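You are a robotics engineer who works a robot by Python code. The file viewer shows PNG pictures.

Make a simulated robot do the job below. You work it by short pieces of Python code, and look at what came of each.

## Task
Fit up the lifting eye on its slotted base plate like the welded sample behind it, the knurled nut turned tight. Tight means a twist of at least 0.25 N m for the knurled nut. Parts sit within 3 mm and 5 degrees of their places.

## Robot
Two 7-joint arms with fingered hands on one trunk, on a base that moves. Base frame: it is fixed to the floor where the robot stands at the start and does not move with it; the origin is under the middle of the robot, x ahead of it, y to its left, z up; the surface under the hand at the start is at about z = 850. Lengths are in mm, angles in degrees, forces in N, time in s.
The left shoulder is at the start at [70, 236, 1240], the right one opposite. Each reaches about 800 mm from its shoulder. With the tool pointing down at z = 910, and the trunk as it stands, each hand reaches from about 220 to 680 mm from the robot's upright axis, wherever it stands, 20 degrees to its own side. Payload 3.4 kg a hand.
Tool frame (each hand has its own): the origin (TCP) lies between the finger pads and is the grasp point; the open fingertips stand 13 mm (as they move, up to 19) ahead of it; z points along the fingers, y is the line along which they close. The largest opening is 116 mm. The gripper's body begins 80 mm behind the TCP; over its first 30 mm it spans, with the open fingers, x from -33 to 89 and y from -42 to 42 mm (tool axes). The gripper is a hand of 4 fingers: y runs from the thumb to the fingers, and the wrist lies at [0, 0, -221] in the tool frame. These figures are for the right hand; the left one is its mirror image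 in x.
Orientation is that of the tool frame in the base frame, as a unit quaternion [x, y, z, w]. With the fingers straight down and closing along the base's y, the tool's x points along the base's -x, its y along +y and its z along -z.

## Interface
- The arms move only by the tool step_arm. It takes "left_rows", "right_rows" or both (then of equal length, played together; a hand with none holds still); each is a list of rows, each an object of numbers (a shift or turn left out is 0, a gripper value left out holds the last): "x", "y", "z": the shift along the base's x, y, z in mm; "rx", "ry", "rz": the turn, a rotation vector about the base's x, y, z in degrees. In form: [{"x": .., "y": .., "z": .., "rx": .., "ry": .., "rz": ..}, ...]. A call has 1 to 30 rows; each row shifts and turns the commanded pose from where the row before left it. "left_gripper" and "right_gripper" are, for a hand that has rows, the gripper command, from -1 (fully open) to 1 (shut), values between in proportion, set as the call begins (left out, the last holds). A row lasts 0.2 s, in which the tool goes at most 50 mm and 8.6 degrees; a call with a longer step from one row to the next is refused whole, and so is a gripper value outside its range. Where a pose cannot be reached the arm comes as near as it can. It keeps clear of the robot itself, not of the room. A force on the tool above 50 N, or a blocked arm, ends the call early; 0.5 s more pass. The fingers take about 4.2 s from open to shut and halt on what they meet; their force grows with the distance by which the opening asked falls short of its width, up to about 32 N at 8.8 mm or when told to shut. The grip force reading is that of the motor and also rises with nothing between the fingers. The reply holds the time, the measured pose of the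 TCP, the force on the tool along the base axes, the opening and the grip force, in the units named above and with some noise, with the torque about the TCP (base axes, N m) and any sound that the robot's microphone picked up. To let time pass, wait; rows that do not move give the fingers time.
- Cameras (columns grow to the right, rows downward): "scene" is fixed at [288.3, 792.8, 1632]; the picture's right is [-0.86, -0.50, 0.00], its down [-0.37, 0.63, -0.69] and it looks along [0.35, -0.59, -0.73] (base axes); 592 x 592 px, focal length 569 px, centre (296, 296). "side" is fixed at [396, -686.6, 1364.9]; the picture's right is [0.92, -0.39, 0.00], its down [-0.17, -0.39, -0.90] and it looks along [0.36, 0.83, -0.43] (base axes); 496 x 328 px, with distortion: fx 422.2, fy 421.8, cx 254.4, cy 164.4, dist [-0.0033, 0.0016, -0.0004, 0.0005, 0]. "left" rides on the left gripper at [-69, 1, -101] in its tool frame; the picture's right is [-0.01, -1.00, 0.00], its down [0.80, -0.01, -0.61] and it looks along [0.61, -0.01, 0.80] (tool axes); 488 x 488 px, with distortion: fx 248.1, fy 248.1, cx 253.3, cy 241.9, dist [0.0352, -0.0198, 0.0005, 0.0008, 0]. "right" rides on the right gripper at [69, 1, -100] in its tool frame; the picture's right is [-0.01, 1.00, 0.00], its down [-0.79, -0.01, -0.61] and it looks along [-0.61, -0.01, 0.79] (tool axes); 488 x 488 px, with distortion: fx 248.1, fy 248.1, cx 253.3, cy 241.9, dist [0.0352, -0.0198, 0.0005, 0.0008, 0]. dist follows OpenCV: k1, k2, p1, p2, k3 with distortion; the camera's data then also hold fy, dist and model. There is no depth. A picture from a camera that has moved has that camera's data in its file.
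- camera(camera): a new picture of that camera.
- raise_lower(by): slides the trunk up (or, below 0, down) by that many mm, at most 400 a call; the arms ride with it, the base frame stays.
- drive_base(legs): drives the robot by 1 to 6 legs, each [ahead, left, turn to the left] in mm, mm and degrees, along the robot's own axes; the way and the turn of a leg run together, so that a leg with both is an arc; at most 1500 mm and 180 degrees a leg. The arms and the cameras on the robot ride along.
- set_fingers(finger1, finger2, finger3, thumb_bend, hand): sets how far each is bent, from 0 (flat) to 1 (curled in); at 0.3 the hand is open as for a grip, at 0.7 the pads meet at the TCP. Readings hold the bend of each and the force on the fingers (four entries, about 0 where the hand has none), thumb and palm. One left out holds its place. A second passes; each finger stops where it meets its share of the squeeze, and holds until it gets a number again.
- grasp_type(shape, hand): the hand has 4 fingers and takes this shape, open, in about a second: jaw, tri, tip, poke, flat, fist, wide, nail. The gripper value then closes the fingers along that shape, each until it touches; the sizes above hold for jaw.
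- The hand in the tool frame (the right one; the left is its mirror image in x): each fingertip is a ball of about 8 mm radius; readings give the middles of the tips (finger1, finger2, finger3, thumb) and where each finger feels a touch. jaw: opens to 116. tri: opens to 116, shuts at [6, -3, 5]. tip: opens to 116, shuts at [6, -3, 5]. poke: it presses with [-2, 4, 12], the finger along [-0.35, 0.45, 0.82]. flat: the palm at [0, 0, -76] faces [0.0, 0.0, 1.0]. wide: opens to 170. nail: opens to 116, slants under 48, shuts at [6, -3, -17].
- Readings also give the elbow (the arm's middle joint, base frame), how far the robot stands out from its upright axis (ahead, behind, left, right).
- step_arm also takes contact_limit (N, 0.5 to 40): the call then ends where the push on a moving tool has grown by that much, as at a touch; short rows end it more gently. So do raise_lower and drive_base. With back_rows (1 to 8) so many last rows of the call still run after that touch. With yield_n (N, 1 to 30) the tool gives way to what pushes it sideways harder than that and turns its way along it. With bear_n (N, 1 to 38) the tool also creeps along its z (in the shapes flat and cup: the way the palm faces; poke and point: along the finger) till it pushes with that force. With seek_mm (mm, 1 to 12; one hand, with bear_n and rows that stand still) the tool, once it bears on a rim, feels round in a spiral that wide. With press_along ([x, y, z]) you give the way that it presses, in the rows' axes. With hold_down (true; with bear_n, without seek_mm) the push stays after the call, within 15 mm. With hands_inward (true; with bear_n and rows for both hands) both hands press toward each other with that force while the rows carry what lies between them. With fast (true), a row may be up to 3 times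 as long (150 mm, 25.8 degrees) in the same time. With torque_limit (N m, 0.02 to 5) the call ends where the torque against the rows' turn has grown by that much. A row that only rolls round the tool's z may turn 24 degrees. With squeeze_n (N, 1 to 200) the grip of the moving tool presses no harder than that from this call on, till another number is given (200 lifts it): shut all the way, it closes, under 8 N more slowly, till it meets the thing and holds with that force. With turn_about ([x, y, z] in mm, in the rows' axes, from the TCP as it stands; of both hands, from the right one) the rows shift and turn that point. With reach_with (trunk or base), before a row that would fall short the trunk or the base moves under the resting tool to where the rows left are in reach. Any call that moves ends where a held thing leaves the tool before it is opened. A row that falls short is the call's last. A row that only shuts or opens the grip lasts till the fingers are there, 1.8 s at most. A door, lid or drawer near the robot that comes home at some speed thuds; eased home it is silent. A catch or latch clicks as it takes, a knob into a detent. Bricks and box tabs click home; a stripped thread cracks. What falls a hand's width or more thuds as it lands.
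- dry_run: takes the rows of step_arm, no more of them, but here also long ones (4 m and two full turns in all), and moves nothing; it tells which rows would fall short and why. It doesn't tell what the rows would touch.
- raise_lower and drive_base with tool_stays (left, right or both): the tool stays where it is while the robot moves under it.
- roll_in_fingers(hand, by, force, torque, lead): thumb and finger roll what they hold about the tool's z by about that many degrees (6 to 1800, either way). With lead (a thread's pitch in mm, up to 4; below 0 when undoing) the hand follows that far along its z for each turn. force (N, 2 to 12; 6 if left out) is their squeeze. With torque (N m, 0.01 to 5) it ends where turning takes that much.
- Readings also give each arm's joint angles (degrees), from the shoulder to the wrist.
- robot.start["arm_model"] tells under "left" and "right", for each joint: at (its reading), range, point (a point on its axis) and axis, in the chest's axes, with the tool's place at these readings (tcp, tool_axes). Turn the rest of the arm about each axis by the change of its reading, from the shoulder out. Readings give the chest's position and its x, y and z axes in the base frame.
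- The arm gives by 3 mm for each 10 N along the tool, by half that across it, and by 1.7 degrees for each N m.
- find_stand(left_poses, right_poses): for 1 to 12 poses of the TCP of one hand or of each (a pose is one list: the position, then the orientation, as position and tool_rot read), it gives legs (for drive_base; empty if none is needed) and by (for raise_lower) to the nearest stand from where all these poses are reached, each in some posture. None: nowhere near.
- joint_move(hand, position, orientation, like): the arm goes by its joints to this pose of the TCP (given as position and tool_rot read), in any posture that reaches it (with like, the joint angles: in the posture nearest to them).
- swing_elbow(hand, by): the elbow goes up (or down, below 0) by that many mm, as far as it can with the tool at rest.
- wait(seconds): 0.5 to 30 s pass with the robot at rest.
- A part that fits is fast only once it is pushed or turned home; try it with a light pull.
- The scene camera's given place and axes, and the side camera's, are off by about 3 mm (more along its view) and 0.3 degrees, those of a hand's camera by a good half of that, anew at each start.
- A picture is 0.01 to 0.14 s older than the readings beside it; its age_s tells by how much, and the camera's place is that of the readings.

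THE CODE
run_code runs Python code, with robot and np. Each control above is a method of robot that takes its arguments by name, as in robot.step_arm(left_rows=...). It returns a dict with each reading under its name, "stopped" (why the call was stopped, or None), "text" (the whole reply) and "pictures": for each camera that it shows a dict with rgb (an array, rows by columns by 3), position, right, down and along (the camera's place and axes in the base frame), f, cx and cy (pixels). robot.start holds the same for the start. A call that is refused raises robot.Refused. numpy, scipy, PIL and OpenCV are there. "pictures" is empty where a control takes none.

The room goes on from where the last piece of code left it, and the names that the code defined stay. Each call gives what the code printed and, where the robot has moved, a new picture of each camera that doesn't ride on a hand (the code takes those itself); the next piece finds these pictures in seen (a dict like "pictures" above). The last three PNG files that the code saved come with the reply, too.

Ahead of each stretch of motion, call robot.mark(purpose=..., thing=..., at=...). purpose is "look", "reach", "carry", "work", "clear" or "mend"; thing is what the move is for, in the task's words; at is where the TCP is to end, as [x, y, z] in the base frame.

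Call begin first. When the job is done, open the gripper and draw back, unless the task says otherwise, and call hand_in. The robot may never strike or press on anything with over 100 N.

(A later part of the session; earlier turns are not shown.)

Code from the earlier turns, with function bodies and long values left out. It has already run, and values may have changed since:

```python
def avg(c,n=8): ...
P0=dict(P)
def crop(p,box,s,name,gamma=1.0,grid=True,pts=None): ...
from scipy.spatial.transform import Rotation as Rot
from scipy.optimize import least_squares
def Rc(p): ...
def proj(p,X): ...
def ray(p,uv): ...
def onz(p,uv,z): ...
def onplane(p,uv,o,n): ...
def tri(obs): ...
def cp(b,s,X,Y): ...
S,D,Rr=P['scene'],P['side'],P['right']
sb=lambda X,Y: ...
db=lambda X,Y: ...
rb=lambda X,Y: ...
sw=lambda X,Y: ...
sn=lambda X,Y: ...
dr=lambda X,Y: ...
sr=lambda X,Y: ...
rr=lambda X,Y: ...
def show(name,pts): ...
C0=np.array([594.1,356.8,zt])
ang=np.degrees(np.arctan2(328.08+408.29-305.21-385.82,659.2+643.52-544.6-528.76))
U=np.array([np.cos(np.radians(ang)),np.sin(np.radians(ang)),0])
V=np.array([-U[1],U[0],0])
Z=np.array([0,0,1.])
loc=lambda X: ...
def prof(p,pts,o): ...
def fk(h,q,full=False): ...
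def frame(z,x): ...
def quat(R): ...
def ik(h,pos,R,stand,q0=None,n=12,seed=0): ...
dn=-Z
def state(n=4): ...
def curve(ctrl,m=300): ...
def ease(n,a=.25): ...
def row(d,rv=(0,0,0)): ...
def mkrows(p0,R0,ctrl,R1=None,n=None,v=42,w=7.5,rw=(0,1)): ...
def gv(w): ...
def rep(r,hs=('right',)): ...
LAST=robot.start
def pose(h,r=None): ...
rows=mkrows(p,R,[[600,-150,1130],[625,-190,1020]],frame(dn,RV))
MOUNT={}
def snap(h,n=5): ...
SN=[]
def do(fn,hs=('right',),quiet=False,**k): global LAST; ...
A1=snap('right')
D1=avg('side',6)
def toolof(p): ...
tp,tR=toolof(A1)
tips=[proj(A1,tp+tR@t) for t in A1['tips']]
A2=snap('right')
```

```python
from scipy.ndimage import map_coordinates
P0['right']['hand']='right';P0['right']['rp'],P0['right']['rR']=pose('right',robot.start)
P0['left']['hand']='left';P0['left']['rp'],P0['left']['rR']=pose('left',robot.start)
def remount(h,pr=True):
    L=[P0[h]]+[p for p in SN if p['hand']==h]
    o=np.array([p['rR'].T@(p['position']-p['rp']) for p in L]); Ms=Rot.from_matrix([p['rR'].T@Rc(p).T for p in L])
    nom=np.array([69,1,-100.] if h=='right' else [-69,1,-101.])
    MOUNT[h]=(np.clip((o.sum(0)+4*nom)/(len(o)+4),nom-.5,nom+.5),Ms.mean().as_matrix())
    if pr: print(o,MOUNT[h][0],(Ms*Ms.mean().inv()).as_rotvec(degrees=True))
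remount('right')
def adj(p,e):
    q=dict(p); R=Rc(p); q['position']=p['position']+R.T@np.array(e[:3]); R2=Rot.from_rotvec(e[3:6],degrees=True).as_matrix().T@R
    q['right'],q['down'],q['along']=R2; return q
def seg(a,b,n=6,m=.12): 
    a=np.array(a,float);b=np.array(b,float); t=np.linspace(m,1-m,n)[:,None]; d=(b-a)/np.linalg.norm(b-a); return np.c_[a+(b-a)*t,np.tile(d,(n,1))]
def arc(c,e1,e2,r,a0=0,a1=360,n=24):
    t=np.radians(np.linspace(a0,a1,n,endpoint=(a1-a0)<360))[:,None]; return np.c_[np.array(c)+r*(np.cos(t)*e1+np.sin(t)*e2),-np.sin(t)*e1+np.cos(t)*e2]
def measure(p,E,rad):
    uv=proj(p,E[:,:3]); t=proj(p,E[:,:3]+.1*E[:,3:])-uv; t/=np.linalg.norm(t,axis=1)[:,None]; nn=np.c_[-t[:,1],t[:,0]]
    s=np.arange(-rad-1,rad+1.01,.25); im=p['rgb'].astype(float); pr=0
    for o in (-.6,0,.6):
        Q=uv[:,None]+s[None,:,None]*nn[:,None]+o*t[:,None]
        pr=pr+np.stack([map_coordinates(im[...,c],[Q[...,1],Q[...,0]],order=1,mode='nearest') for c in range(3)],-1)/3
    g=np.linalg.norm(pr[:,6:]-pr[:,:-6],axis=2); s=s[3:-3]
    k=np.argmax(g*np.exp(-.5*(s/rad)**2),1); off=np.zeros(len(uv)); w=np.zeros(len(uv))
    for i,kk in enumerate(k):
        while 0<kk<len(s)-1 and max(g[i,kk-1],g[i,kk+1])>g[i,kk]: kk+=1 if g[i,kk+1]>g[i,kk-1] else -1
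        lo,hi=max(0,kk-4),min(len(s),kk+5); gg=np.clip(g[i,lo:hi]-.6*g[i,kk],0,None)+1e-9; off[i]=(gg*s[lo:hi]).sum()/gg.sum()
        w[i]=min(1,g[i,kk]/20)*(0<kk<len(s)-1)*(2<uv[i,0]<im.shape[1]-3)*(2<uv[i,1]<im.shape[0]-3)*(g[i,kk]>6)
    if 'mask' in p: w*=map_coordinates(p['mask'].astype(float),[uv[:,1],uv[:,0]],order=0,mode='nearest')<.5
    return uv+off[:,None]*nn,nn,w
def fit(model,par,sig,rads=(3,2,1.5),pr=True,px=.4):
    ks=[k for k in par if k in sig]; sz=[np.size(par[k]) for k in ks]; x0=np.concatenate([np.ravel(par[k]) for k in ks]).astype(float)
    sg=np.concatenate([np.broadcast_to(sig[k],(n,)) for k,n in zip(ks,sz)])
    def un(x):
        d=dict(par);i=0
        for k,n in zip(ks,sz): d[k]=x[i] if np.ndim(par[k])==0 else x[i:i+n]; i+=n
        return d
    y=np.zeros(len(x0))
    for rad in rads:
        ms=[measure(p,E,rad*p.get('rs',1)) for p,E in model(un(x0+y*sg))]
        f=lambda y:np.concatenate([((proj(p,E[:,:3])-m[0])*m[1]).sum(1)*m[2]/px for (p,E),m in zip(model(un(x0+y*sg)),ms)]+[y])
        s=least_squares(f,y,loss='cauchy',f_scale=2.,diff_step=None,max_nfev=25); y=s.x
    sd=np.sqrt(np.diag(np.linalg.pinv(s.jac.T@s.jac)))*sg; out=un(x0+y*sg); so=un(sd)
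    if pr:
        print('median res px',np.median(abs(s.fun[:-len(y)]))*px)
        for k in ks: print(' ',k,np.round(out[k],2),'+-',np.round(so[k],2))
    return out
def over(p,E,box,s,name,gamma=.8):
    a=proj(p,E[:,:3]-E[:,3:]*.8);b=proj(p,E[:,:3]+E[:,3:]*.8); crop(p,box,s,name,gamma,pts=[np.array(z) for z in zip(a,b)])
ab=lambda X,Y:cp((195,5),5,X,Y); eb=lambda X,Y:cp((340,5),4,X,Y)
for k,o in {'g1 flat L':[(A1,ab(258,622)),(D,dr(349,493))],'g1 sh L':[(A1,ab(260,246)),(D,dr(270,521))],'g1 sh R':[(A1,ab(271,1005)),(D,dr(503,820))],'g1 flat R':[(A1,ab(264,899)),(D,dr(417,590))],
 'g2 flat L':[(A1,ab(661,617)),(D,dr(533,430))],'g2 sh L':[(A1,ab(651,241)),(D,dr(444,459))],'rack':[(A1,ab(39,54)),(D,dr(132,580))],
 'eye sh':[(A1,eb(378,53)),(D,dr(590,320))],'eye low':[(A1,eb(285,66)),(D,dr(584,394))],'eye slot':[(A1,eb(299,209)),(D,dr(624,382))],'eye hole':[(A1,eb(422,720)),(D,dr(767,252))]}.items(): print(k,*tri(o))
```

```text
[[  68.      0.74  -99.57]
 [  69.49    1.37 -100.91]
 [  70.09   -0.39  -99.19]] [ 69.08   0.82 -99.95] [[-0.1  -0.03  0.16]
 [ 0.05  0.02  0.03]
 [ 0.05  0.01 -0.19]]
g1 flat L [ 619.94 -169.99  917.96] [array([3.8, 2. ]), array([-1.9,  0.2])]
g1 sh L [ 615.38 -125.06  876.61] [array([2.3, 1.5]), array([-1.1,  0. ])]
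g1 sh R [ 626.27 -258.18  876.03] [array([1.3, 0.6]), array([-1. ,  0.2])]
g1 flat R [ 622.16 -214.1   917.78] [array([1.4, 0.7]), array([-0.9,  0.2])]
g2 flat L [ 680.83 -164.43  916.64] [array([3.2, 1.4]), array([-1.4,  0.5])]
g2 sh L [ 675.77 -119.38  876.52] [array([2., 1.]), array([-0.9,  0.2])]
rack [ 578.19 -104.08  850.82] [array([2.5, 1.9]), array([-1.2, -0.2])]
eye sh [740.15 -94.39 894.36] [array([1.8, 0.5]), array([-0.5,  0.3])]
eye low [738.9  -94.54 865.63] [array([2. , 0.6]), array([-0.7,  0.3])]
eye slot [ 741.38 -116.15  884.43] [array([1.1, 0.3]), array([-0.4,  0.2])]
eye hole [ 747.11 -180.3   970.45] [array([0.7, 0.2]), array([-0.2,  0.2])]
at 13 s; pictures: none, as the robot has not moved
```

```python
def yawR(a): return Rot.from_euler('z',a,degrees=True).as_matrix()
def tf(E,o,R): return np.c_[E[:,:3]@R.T+o,E[:,3:]@R.T]
# gusset local: x thickness, y length, z=0 at top
def gus(q,which):
    t,L,a,hs,sl=q['gt']/2,q['gL'],q['ga'],q['gh'],q['gs']; E=[]
    for w in which.split():
        k,sx,sy=w[:-2],{'+':1,'-':-1,'0':0}[w[-2]],{'+':1,'-':-1}[w[-1]]
        if k=='slope': E.append(seg([sx*t,sy*L,-hs],[sx*t,sy*a,0],7))
        if k=='flat': E.append(seg([sx*t,sy*a,0],[sx*t,sy*sl,0],3,.2))
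        if k=='xsh': E.append(seg([-t,sy*L,-hs],[t,sy*L,-hs],4,.22))
        if k=='xa': E.append(seg([-t,sy*a,0],[t,sy*a,0],4,.22))
        if k=='xs': E.append(seg([-t,sy*sl,0],[t,sy*sl,0],4,.22))
        if k=='end': E.append(seg([sx*t,sy*L,-hs],[sx*t,sy*L,-hs-10],3,.2))
    return np.vstack(E)
# eye local: x thickness, y length, z=0 at hole centre
def eye(q,which):
    t,L,Rr_,hs=q['et']/2,q['eL'],q['eR'],q['eh']; E=[]; ey=np.array([0,1.,0])
    ta=np.degrees(np.arctan2(-hs,L)+np.arccos(Rr_/np.hypot(L,hs))); ty,tz=Rr_*np.cos(np.radians(ta)),Rr_*np.sin(np.radians(ta))
    for w in which:
        k,sx=w[0],w[1]
        if k=='slope': a=np.array([sx*t,w[2]*L,-hs]);b=np.array([sx*t,w[2]*ty,tz]); f=w[3] if len(w)>3 else 1; E.append(seg(a,a+(b-a)*f,10,.06))
        if k=='end': E.append(seg([sx*t,w[2]*L,-hs],[sx*t,w[2]*L,-q['eb']],4))
        if k=='xsh': E.append(seg([-t,w[2]*L,-hs],[t,w[2]*L,-hs],4,.2))
        if k=='top': E.append(arc([sx*t,0,0],ey,Z,Rr_,w[2],w[3],10))
        if k=='hole': E.append(arc([sx*t,0,0],ey,Z,q['er'],*(w[2:] or (0,360)),n=16))
    return np.vstack(E)
def basem(q,slots=(0,1,2,3,4),out=(0,1,2,3)):
    E=[]
    for i in slots:
        cx,cy,hx,hy=[(q['su'],-q['sv'],q['sw'],q['sl']),(q['su'],q['sv'],q['sw'],q['sl']),(-q['su'],-q['sv'],q['sw'],q['sl']),(-q['su'],q['sv'],q['sw'],q['sl']),(0,0,q['ml'],q['mw'])][i]
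        for s in(1,-1): E+= [seg([cx+s*hx,cy-hy,0],[cx+s*hx,cy+hy,0],4 if i<4 else 2,.25),seg([cx-hx,cy+s*hy,0],[cx+hx,cy+s*hy,0],2 if i<4 else 6,.3)]
    a,b=q['bl'],q['bw']
    for i in out: E.append([seg([a,-b,0],[a,b,0],10),seg([-a,b,0],[a,b,0],10),seg([-a,-b,0],[-a,b,0],10),seg([-a,-b,0],[a,-b,0],10)][i])
    return np.vstack(E)
ex,ey=np.eye(3)[:2]
def hv(p,q,k=None): return adj(adj(p,q['e'+p['hand']]),q[k]) if k else adj(p,q['e'+p['hand']])
def m1(q):
    s,d=adj(S,q['eS']),adj(D,q['eD']); r0=hv(P0['right'],q,'n0'); a1=hv(A1,q,'n1'); a2=hv(A2,q,'n2')
    G=lambda i,w:tf(gus(q,w),np.r_[q[i][:2],q['gz']],yawR(q[i][2])); Ey=lambda w:tf(eye(q,w),np.r_[q['eye'][:2],q['ez']],yawR(q['eye'][2]))
    B=lambda *a:tf(basem(q,*a),q['B'][:3],yawR(q['B'][3]))
    ha='slope++ slope-+ flat++ flat-+ xsh0+ xa0+ xs0+'
    Ea=np.vstack([G('g1',ha+' slope+- slope-- xsh0- xa0- xs0-'),G('g2',ha),Ey([('slope',-1,1,.4),('slope',1,1,.25),('end',-1,1),('xsh',0,1),('hole',-1)])])
    hd='slope-+ slope+- slope-- end-+ flat+-'; hs='slope++ slope-+ slope--'
    rings=np.vstack([arc(np.r_[q[k],q['rz']],ex,ey,q[r],n=16) for k in('r1','r2') for r in('ro','ri')])
    return [(a1,Ea),(a2,Ea),(d,np.vstack([G('g1',hd),G('g2',hd),Ey([('slope',-1,1),('slope',1,-1),('slope',-1,-1),('end',-1,1),('end',1,-1),('hole',-1),('top',-1,35,60),('top',1,80,140)]),B((0,1,2,3,4),(2,3))])),
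      (s,np.vstack([G('g1',hs),G('g2',hs),Ey([('slope',1,1),('slope',-1,1),('slope',-1,-1),('end',1,1),('top',1,35,110)]),B(),rings])),(r0,B((2,3),(2,3)))]
Q=dict(eS=np.zeros(6),eD=np.zeros(6),eright=np.zeros(6),eleft=np.zeros(6),n0=np.zeros(6),n1=np.zeros(6),n2=np.zeros(6),g1=np.array([624.5,-190.5,5.2]),g2=np.array([684.5,-185,5.2]),gz=917.,gt=9.7,gL=66.8,ga=22.,gh=41.,gs=8.,
 eye=np.array([752.5,-179.5,5.2]),ez=970.5,et=11.6,eL=85.,eR=42.,eh=76.,eb=105.,er=13.,B=np.r_[C0,ang],su=58.2,sv=41.,sw=5.9,sl=14.,ml=29.,mw=7.,bl=100.,bw=81.5,r1=np.array([695.85,561.69]),r2=np.array([512.39,529.97]),rz=857.7,ro=29.3,ri=13.)
sf=[3,3,4,.3,.3,.3]; sh=[1.7,1.7,2.2,.2,.2,.2]; sn_=[.4,.4,.4,.08,.08,.08]
SG=dict(eS=sf,eD=sf,eright=sh,n0=sn_,n1=sn_,n2=sn_,g1=[5,5,1],g2=[5,5,1],gz=5,gt=1,gL=3,ga=3,gh=3,gs=2,eye=[5,5,1],ez=5,et=2,eL=4,eR=4,eh=5,er=1,B=[5,5,3,1],su=1,sv=1,sw=.5,sl=1,ml=1,mw=1,bl=2,bw=2,r1=5,r2=5,rz=3,ro=1,ri=1)
Q=fit(m1,Q,SG,rads=(3,2.5,1.5,1.5))
M=m1(Q); over(*M[1],(195,5,488,225),4,'a.png'); over(*M[2],(115,140,380,328),4,'b.png'); over(*M[3],(295,115,425,245),8,'c.png')
```

```text
median res px 0.11195655127619564
  eS [-1.1   0.33 -2.8  -0.01  0.2   0.26] +- [2.33 2.3  2.93 0.12 0.12 0.13]
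  eD [-1.63 -1.59  3.23 -0.08 -0.05  0.06] +- [1.81 1.98 2.22 0.11 0.12 0.1 ]
  eright [ 1.16 -0.7   1.51 -0.17  0.15 -0.1 ] +- [1.01 1.17 1.35 0.11 0.14 0.13]
  n0 [-0.03 -0.08  0.    0.02  0.   -0.05] +- [0.4  0.4  0.39 0.08 0.08 0.09]
  n1 [-0.14 -0.25  0.37 -0.01 -0.03  0.01] +- [0.34 0.36 0.38 0.07 0.07 0.06]
  n2 [ 0.24  0.31 -0.3  -0.03  0.06  0.03] +- [0.35 0.37 0.37 0.07 0.07 0.06]
  g1 [ 625.16 -190.42    5.08] +- [0.89 0.92 0.16]
  g2 [ 685.02 -185.18    5.09] +- [0.99 0.95 0.19]
  gz 919.39 +- 1.54
  gt 10.39 +- 0.08
  gL 66.0 +- 0.25
  ga 22.16 +- 0.11
  gh 40.54 +- 0.41
  gs 8.13 +- 0.1
  eye [ 749.93 -179.29    5.16] +- [1.09 1.02 0.16]
  ez 972.38 +- 1.49
  et 11.92 +- 0.13
  eL 84.78 +- 0.3
  eR 40.29 +- 0.27
  eh 74.85 +- 0.44
  er 12.41 +- 0.07
  B [592.43 356.9  864.53  10.88] +- [1.17 1.34 1.62 0.14]
  su 58.16 +- 0.2
  sv 41.07 +- 0.18
  sw 5.95 +- 0.1
  sl 13.84 +- 0.15
  ml 29.18 +- 0.32
  mw 6.79 +- 0.21
  bl 99.52 +- 0.31
  bw 81.63 +- 0.26
  r1 [695.58 561.34] +- [2.09 2.04]
  r2 [511.42 530.7 ] +- [1.54 2.  ]
  rz 857.35 +- 2.79
  ro 28.87 +- 0.17
  ri 12.93 +- 0.12
at 13 s; pictures: a.png, b.png, c.png
```

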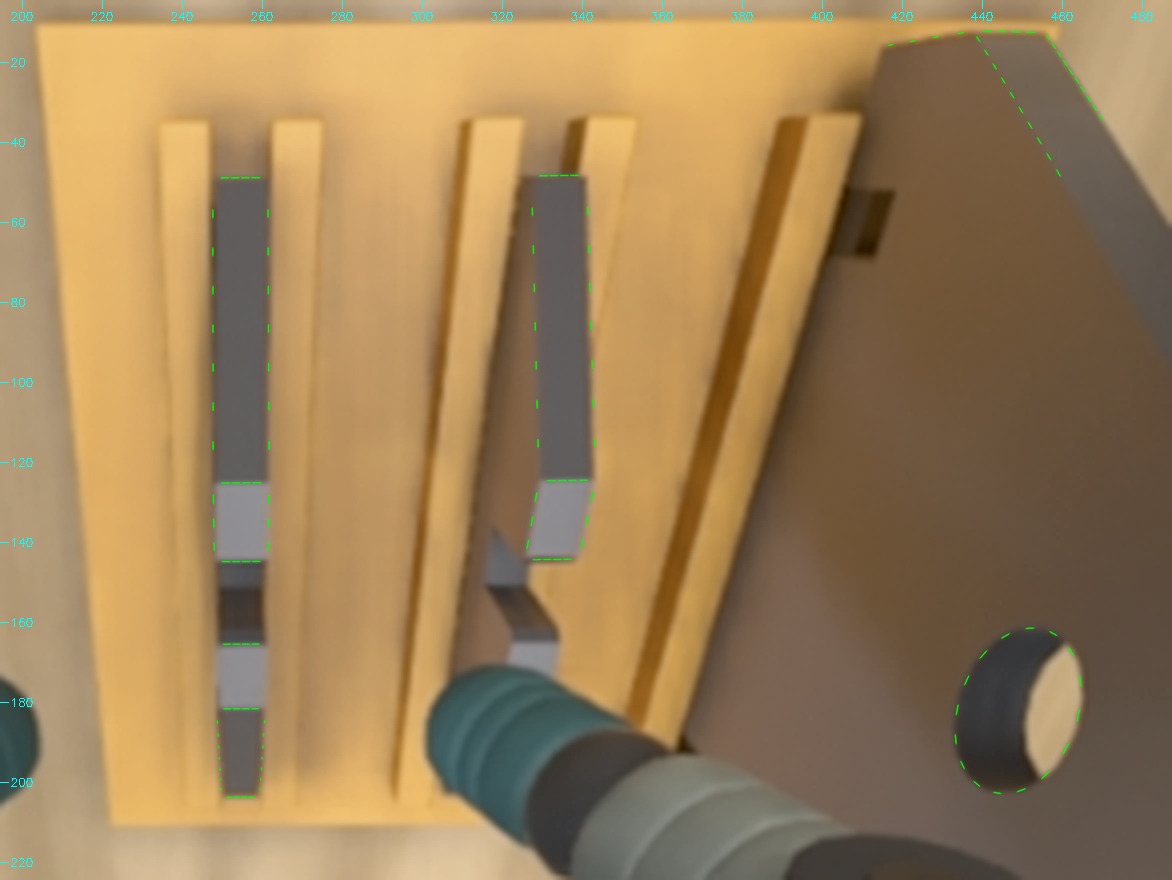

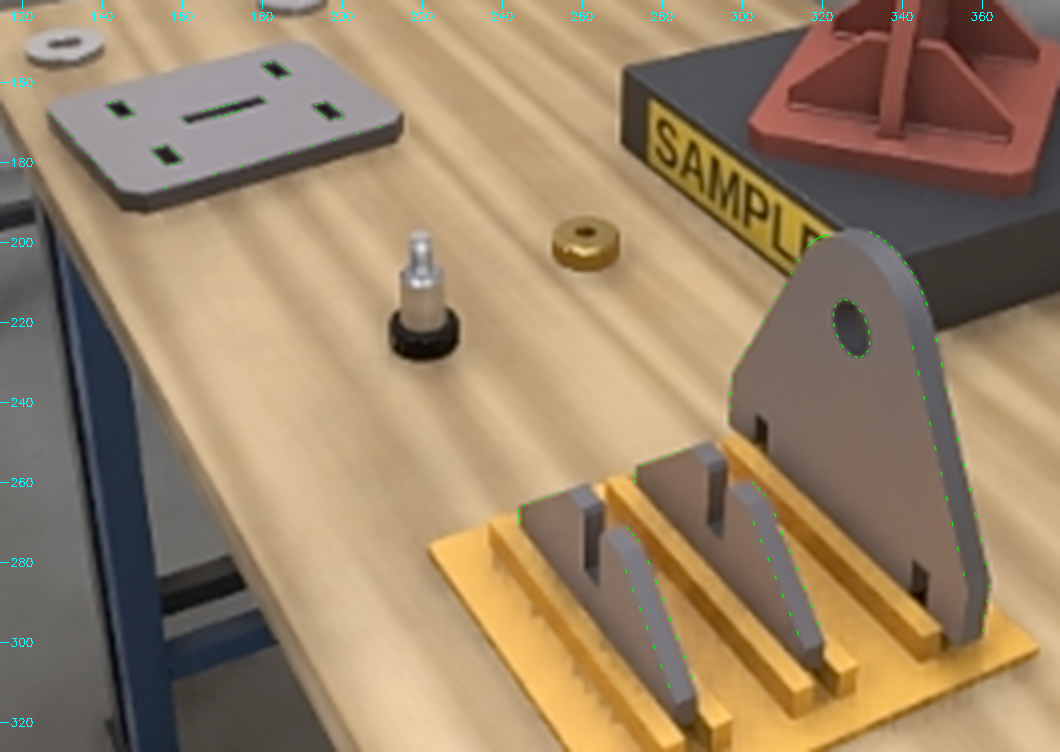

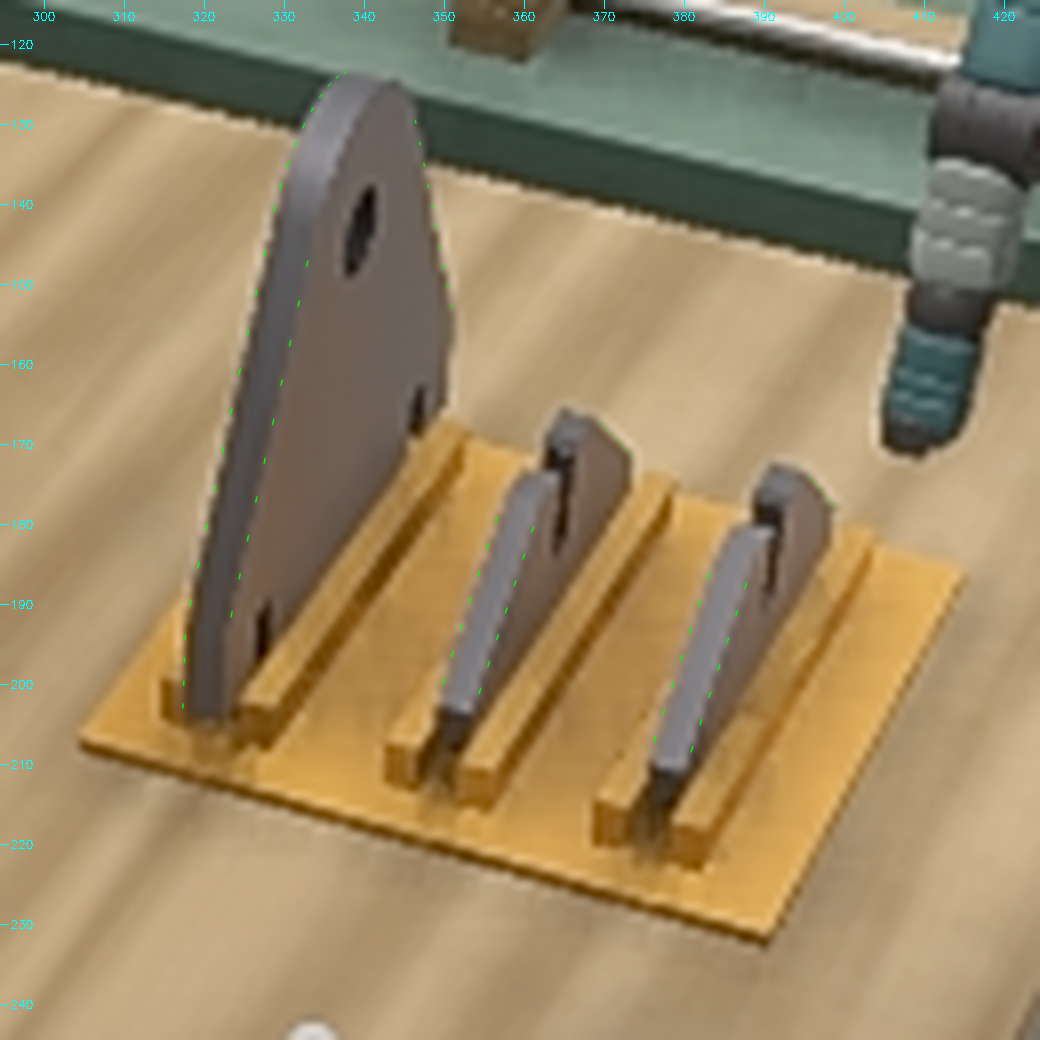

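```python
def cur(h):
    p=robot.camera(camera=h)['pictures'][h]; p['hand']=h; return toolof(p)
def err(h,pt,Rt):
    p,R=cur(h); print('  pose',h,p,'err',p-pt,Rot.from_matrix(R@Rt.T).as_rotvec(degrees=True))
RV=yawR(5.1)[:,1];RU=yawR(5.1)[:,0]
p,R=cur('right'); print(p)
tg=np.r_[Q['g1'][:2],906]; Rg=frame(dn,RV)
rows=mkrows(p,R,[tg+[0,0,60],tg],Rg,n=7)
r=do('step_arm',right_rows=rows,right_gripper=gv(22))
err('right',tg,Rg)
A3=snap('right'); a3=hv(A3,Q); tp,tR=toolof(A3)
over(a3,tf(gus(Q,'slope++ slope-+ flat++ flat-+ xsh0+ xa0+ xs0+ xa0- xs0-'),np.r_[Q['g1'][:2],Q['gz']],yawR(Q['g1'][2])),(0,0,488,400),2,'a.png')
```

```text
[ 622.14 -192.58 1019.83]
time_s: 15.7
right_position: [627.2, -189.9, 907.4]
right_tool_rot: [0.675, 0.738, 0.0, 0.001]
right_wrist_force: [0.3, 0.1, -0.8]
right_ft_torque: [0.01, -0.01, 0.06]
right_gripper_width: 22.9
right_finger_force: 0.0
right_shape: jaw
right_bend: [0.63, 0.63, 0.63, 0.62]
right_finger forces: [0.0, 0.1, 0.1, 0.1, 0.1, 0.0]
right_fingertips: [[18.9, 18.9, 3.4], [-19.3, 19.2, 3.7], [-18.9, -19.1, 4.5], [18.9, -18.7, 4.8]]
right_joint angles: [82.7, 119.4, -106.5, 97.1, 90.9, -66.7, -10.2]
right_elbow: [347.7, -136.3, 1247.8]
right joints allow a turn about the tool's z of: [180.0, -160.0]
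robot x, y, heading: [238.8, 341.1, 17.7]
chest position: [238.9, 340.5, 1243.2]
  pose right [ 626.   -188.92  906.89] err [0.84 1.5  0.89] [-0.03  0.01  0.24]
at 16 s; pictures: scene, side, a.png
```

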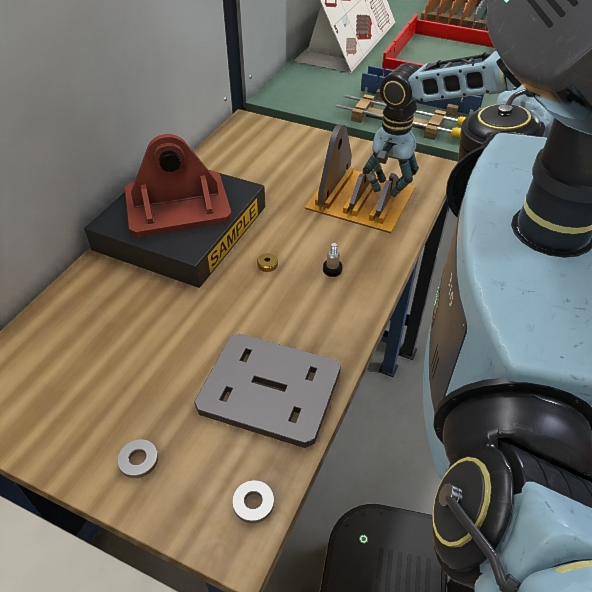

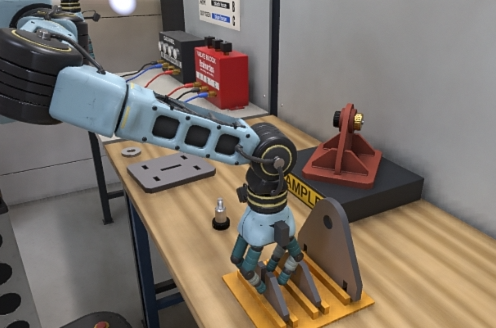

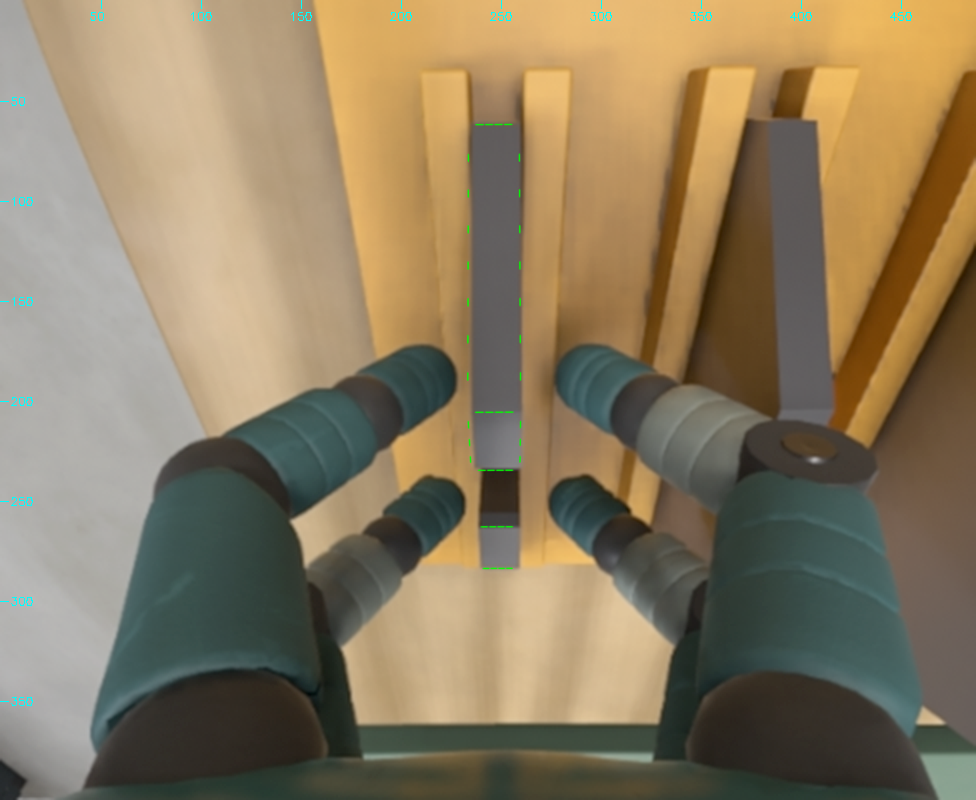

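```python
for uv in [(77,245),(438,232)]: print(uv,tR.T@(onplane(A3,uv,tp+19*tR[:,0],tR[:,0])-tp),tR.T@(onplane(A3,uv,tp+28*tR[:,0],tR[:,0])-tp))
d=-1.9*RU-1.0*RV
r=do('step_arm',right_rows=[row(d,(0,0,-.2))]+[row((0,0,0))]*5,right_gripper=1)
A4=snap('right'); crop(A4,(130,20,380,320),3,'a.png'); err('right',tg,Rg)
```

```text
(77, 245) [ 19.   -57.49 -35.13] [ 28.   -47.01 -46.78]
(438, 232) [ 19.    63.29 -29.75] [ 28.    52.07 -42.37]
time_s: 17.3
right_position: [624.9, -191.1, 905.6]
right_tool_rot: [0.678, 0.735, 0.0, -0.001]
right_wrist_force: [-0.1, 0.5, -0.6]
right_mean force: [-0.47, 0.07, 0.24]
right_ft_torque: [-0.05, 0.02, 0.05]
right_gripper_width: 7.1
right_finger_force: 31.7
right_shape: jaw
right_bend: [0.69, 0.69, 0.7, 0.68]
right_finger forces: [29.3, 28.7, 27.2, 0.1, 31.2, 0.0]
right_fingertips: [[18.9, 10.1, 3.1], [-18.6, 10.7, 3.9], [-19.1, -8.5, 4.0], [18.5, -9.0, 3.3]]
right_touch: [[19.3, 6.2, 3.8], [-19.4, 6.0, 5.1], [-19.4, -3.7, 4.4], [18.6, -4.0, 4.2]]
right_joint angles: [82.6, 119.6, -106.6, 97.2, 90.9, -66.6, -10.0]
right_elbow: [347.4, -136.9, 1247.8]
right joints allow a turn about the tool's z of: [180.0, -160.0]
robot x, y, heading: [238.8, 341.1, 17.7]
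chest position: [238.9, 340.3, 1243.1]
  pose right [ 623.67 -190.06  906.68] err [-1.49  0.36  0.68] [-0.03  0.03 -0.25]
at 17 s; pictures: scene, side, a.png
```

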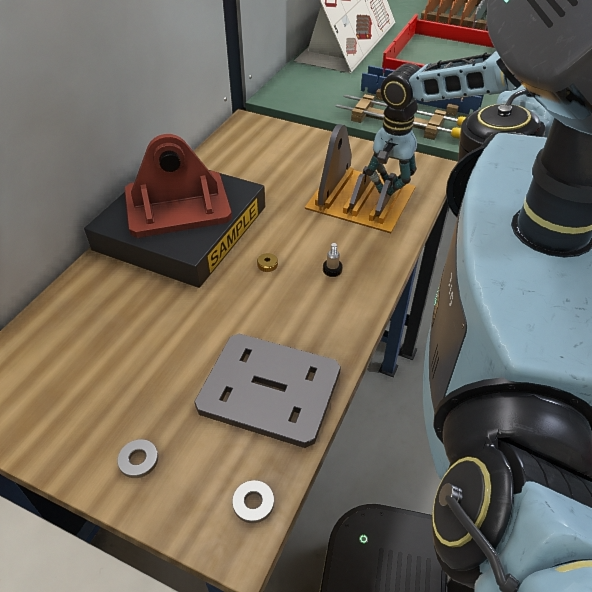

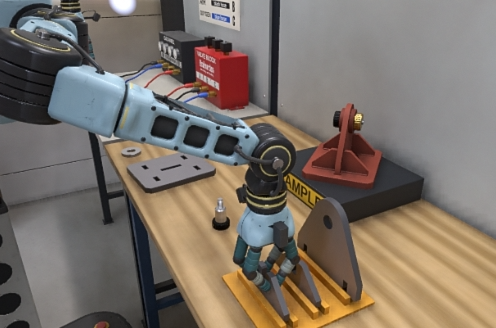

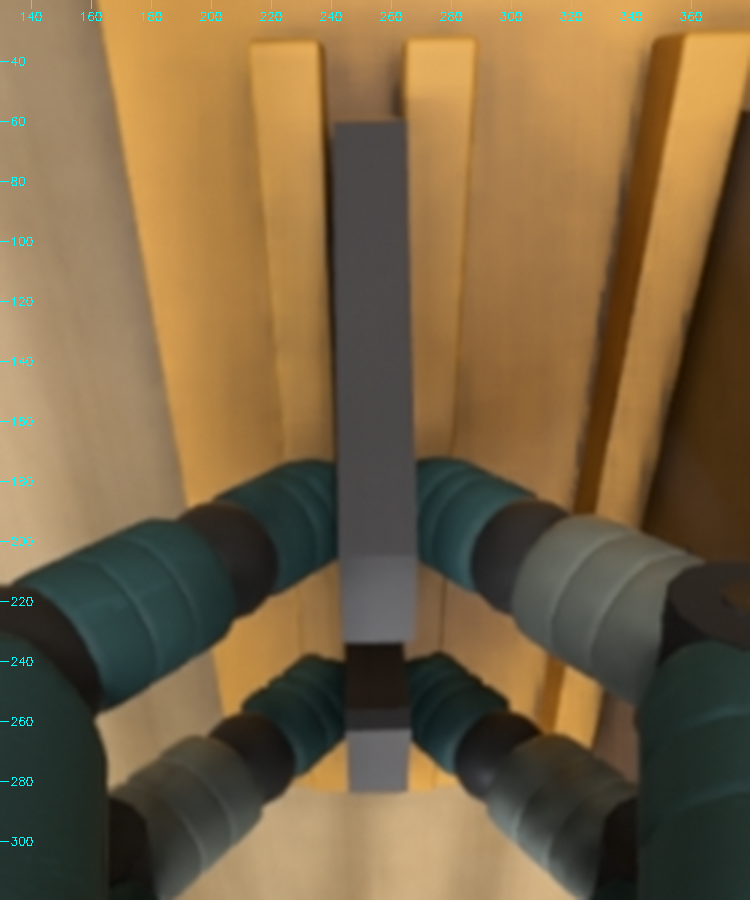

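```python
def setB():
    global C0,U,V
    C0=Q['B'][:3].copy(); U,V=yawR(Q['B'][3]).T[:2]
setB()
p,R=cur('right'); tg=C0+Q['su']*U; tg[2]=950; Rg=frame(dn,V)
rows=mkrows(p,R,[p+[0,0,40],p+[0,0,100],[640,100,1010],[tg[0],tg[1],1005],tg],Rg,rw=(.15,.9))
d=robot.dry_run(right_rows=rows); print(len(rows),d['text'])
if 'every row' in d['text']:
    robot.mark(purpose='carry',thing='first gusset to the far slots of the base plate',at=[float(tg[0]),float(tg[1]),905])
    r=do('step_arm',right_rows=rows); err('right',tg,Rg)
    A5=snap('right'); S5=avg('scene',6); D5=avg('side',6)
    over(hv(A5,Q),tf(basem(Q),C0,yawR(Q['B'][3])),(0,0,488,400),2,'a.png'); crop(S5,(170,270,350,450),5,'b.png'); crop(D5,(120,100,240,200),8,'c.png')
```

```text
22 every row is in reach
right fingertips at the last pose, as now bent (base frame): [[657.0, 388.0, 946.0], [664.0, 350.0, 946.0], [645.0, 347.0, 946.0], [638.0, 384.0, 947.0]]
time_s: 21.3
right_position: [646.3, 282.6, 1004.8]
right_tool_rot: [0.64, 0.768, 0.0, 0.002]
right_wrist_force: [0.4, -0.1, 0.0]
right_ft_torque: [-0.01, 0.0, 0.0]
right_gripper_width: 0.0
right_finger_force: 20.0
right_shape: jaw
right_bend: [0.71, 0.71, 0.71, 0.7]
right_finger forces: [0.2, 0.0, 0.0, 0.1, 0.0, 0.0]
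right_fingertips: [[18.3, 6.3, 4.3], [-18.8, 4.8, 4.4], [-20.0, -4.5, 4.5], [19.2, -5.4, 3.7]]
right_joint angles: [81.4, 58.3, -83.8, 128.1, 85.6, -92.0, 76.9]
right_elbow: [604.0, -17.9, 1219.3]
right joints allow a turn about the tool's z of: [90.0, -250.0]
robot x, y, heading: [238.7, 341.1, 17.7]
chest position: [239.7, 340.9, 1241.0]
heard: thud
stopped in row 17 (right hand): the held thing left the tool; the commanded pose is now the measured one
  pose right [ 646.32  282.6  1003.55] err [ -3.23 -85.28  53.55] [-0.18  0.05 -0.45]
at 21 s; pictures: scene, side, a.png, b.png, c.png
```

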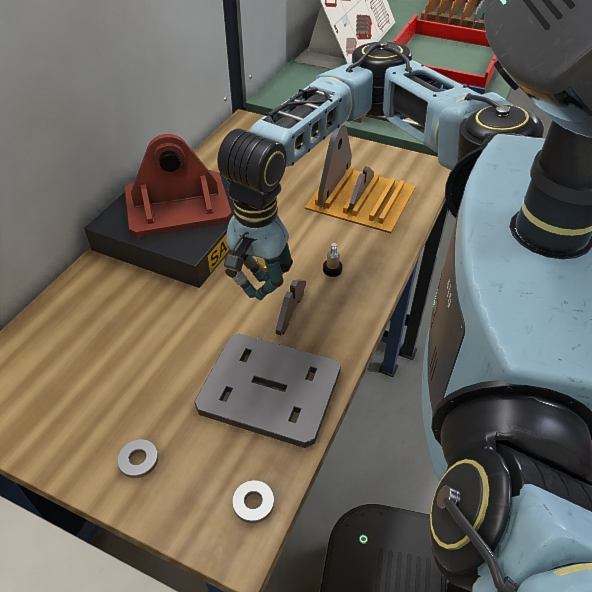

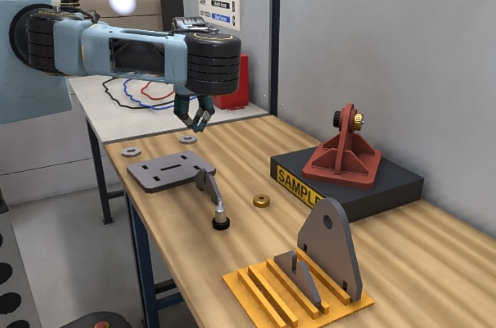

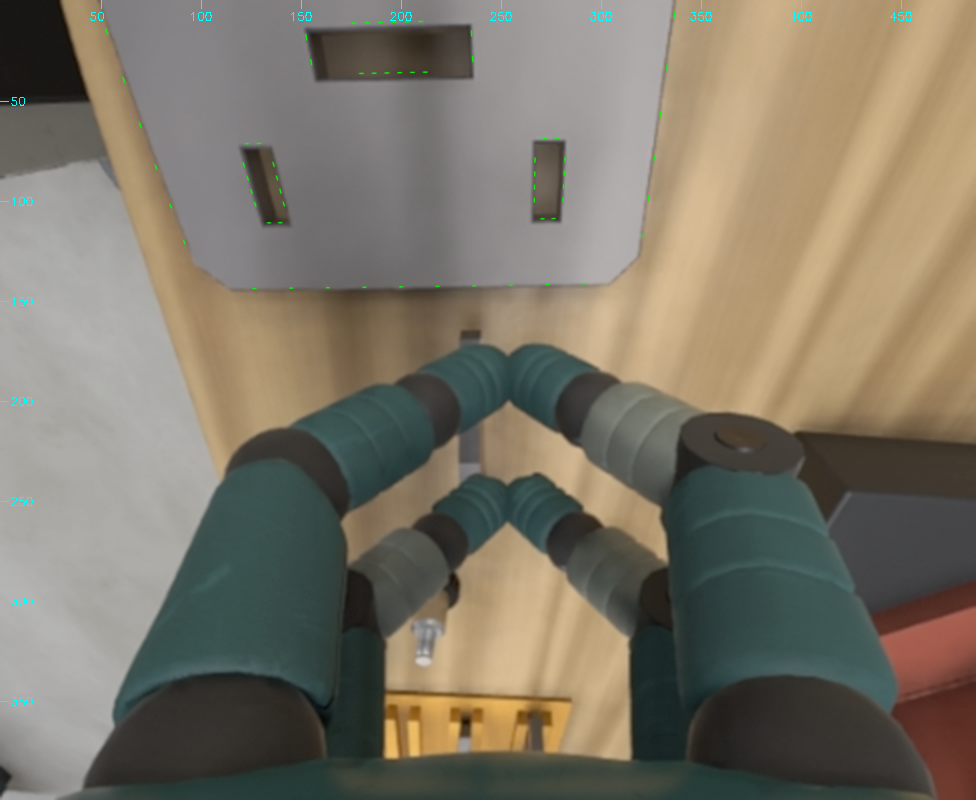

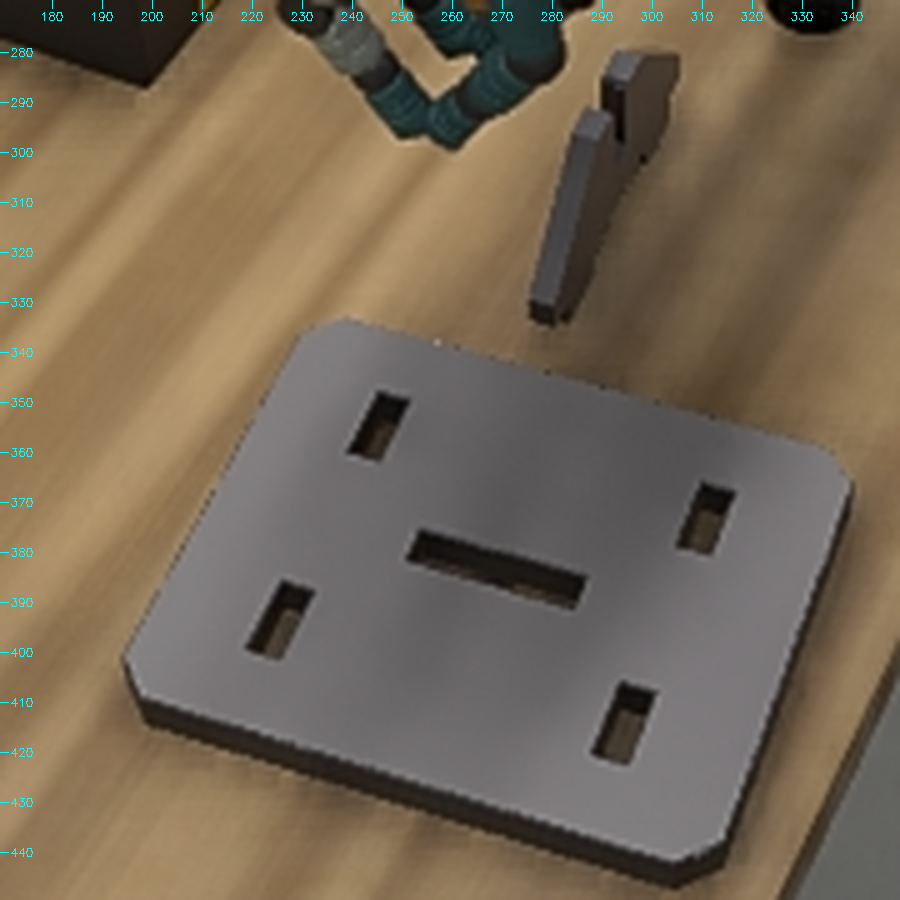

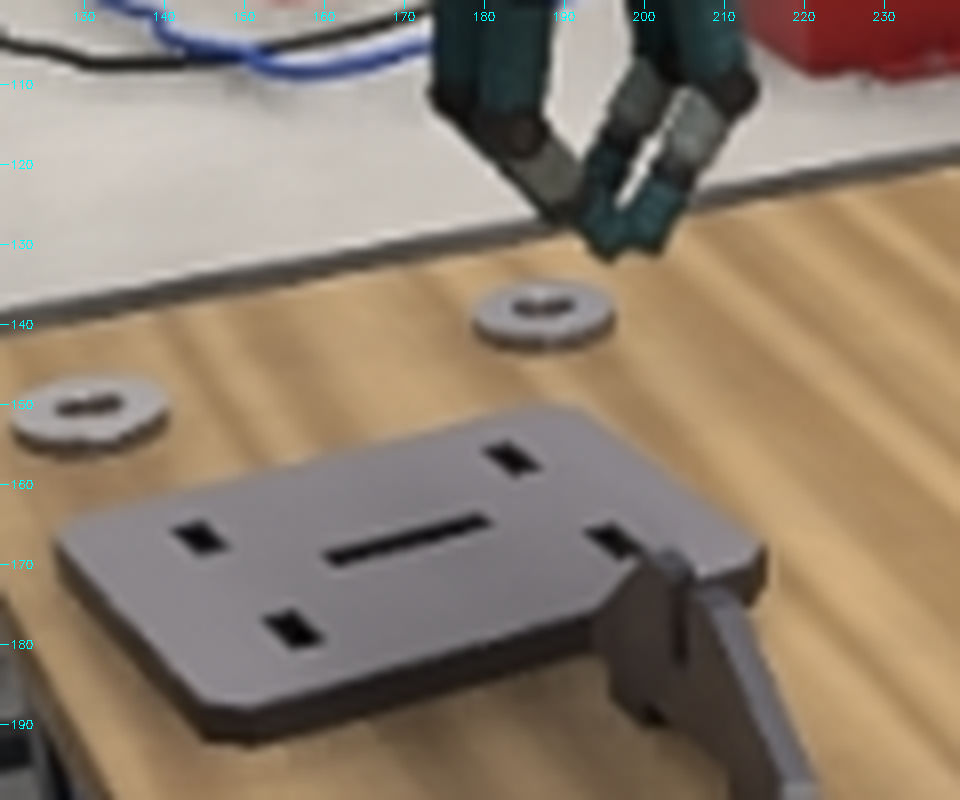

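```python
remount('right')
print(tri([(S5,cp((170,270),5,592,125)),(D5,cp((120,100),8,671,559))]),tri([(S5,cp((170,270),5,624,66)),(D5,cp((120,100),8,716,592))]))
def tipm(p,v,q):
    tp,tR=toolof(p); E=[]
    for t in p['tips']:
        c=tp+tR@t; d=c-v['position']; dist=np.linalg.norm(d); d/=dist; e1=-np.sign(t[1])*tR[:,1]; e1=e1-d*(e1@d); e1/=np.linalg.norm(e1); e2=np.cross(d,e1); e2*=np.sign(-e2@v['down'])
        E.append(arc(c,e1,e2,q['tr'],-25,85,8))
    return np.vstack(E)
def m2(q):
    M=m1(q); a3=hv(A3,q,'n3'); a5=hv(A5,q,'n5')
    G=lambda i,w:tf(gus(q,w),np.r_[q[i][:2],q['gz']],yawR(q[i][2])); B=lambda *a:tf(basem(q,*a),q['B'][:3],yawR(q['B'][3]))
    F=lambda w:tf(gus(q,w),q['gf'][:3],yawR(q['gf'][3]))
    return M+[(a3,np.vstack([G('g1','slope++ slope-+ flat++ flat-+ xsh0+ xa0+ xs0+ xa0- xs0-'),G('g2','slope++ slope-+ xsh0+ xa0+')])),(a5,np.vstack([B((0,2,4),(0,2,3)),F('xsh0+ xa0+')])),
      (adj(S5,q['eS']),F('slope++ slope-+ xsh0+ xa0- slope+- flat-- flat-+')),(adj(D5,q['eD']),F('slope-+ slope+- slope-- end-+ flat+-')),
      (hv(A3,q,'t3'),tipm(A3,hv(A3,q),q)),(hv(A2,q,'t2'),tipm(A2,hv(A2,q),q))]
Q.update(n3=np.zeros(6),n5=np.zeros(6),t3=np.zeros(6),t2=np.zeros(6),tr=7.6); SG.update(n3=sn_,n5=sn_,t3=[.25,.25,.25,.01,.01,.01],t2=[.25,.25,.25,.01,.01,.01],tr=.5,gf=[4,4,3,3])
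a,b=tri([(S5,cp((170,270),5,592,125)),(D5,cp((120,100),8,671,559))])[0],tri([(S5,cp((170,270),5,624,66)),(D5,cp((120,100),8,716,592))])[0]
Q['gf']=np.r_[(a+b)[:2]/2+[-2,0],916,9]
Q=fit(m2,Q,SG,rads=(3,2.5,1.5,1.5))
M=m2(Q); over(*M[6],(40,0,360,340),3,'a.png'); over(*M[7],(260,270,330,345),12,'b.png'); over(*M[9],(180,150,330,290),7,'c.png')
```

```text
[[  68.      0.74  -99.57]
 [  69.49    1.37 -100.91]
 [  70.09   -0.39  -99.19]
 [  70.08   -0.42  -99.5 ]
 [  70.42   -0.68 -100.9 ]
 [  69.07    1.18  -98.71]] [ 69.31   0.58 -99.88] [[-0.15 -0.02  0.24]
 [ 0.    0.03  0.11]
 [ 0.01  0.02 -0.1 ]
 [ 0.05  0.06 -0.15]
 [-0.09 -0.11 -0.14]
 [ 0.18  0.02  0.04]]
(array([645.26, 210.23, 912.84]), [array([-0.1, -0.1]), array([-0.1,  0. ])]) (array([649.95, 180.65, 914.14]), [array([-0.2, -0.2]), array([-0.2,  0.1])])
median res px 0.12435341166738563
  eS [-1.28  2.42 -2.14  0.19  0.26  0.19] +- [1.81 1.97 1.82 0.1  0.1  0.08]
  eD [-3.67 -8.42  4.13 -0.35  0.01  0.03] +- [1.19 1.52 1.55 0.1  0.08 0.09]
  eright [ 0.55  1.03 -2.23 -0.18  0.01 -0.1 ] +- [0.27 0.37 0.48 0.08 0.08 0.07]
  n0 [ 0.11 -0.2   0.08  0.04  0.04 -0.12] +- [0.4  0.39 0.39 0.07 0.07 0.08]
  n1 [-0.03 -0.36  0.49 -0.01  0.   -0.03] +- [0.3  0.28 0.27 0.06 0.07 0.06]
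  n2 [ 0.32  0.26 -0.23 -0.02  0.09 -0.01] +- [0.3  0.28 0.27 0.06 0.07 0.06]
  g1 [ 624.23 -189.58    4.94] +- [0.35 0.44 0.11]
  g2 [ 683.94 -184.28    5.07] +- [0.39 0.46 0.14]
  gz 923.52 +- 0.64
  gt 10.19 +- 0.05
  gL 65.94 +- 0.16
  ga 22.14 +- 0.08
  gh 40.73 +- 0.25
  gs 8.26 +- 0.07
  eye [ 748.71 -178.39    5.15] +- [0.45 0.48 0.12]
  ez 976.46 +- 0.61
  et 11.89 +- 0.13
  eL 84.55 +- 0.21
  eR 40.07 +- 0.25
  eh 74.8 +- 0.39
  er 12.39 +- 0.06
  B [591.59 356.19 866.48  10.89] +- [0.53 0.61 0.76 0.09]
  su 58.0 +- 0.13
  sv 41.01 +- 0.12
  sw 6.19 +- 0.07
  sl 14.05 +- 0.1
  ml 29.35 +- 0.15
  mw 7.33 +- 0.07
  bl 99.16 +- 0.21
  bw 81.41 +- 0.18
  r1 [695.   559.73] +- [1.6  1.26]
  r2 [511.11 529.09] +- [1.05 1.29]
  rz 857.57 +- 2.74
  ro 28.84 +- 0.16
  ri 12.92 +- 0.12
  n3 [-0.41  0.08  0.29 -0.   -0.07  0.05] +- [0.33 0.28 0.32 0.07 0.09 0.07]
  n5 [ 0.27  0.31 -0.42 -0.01  0.04  0.01] +- [0.42 0.43 0.5  0.07 0.08 0.07]
  t3 [ 0.02  0.3  -0.1  -0.   -0.    0.  ] +- [0.19 0.28 0.25 0.01 0.01 0.01]
  t2 [-0.14 -0.28 -0.01  0.   -0.   -0.  ] +- [0.19 0.28 0.24 0.01 0.01 0.01]
  tr 7.53 +- 0.07
  gf [644.18 194.69 916.67   9.5 ] +- [0.46 0.57 0.72 0.23]
at 21 s; pictures: a.png, b.png, c.png
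```

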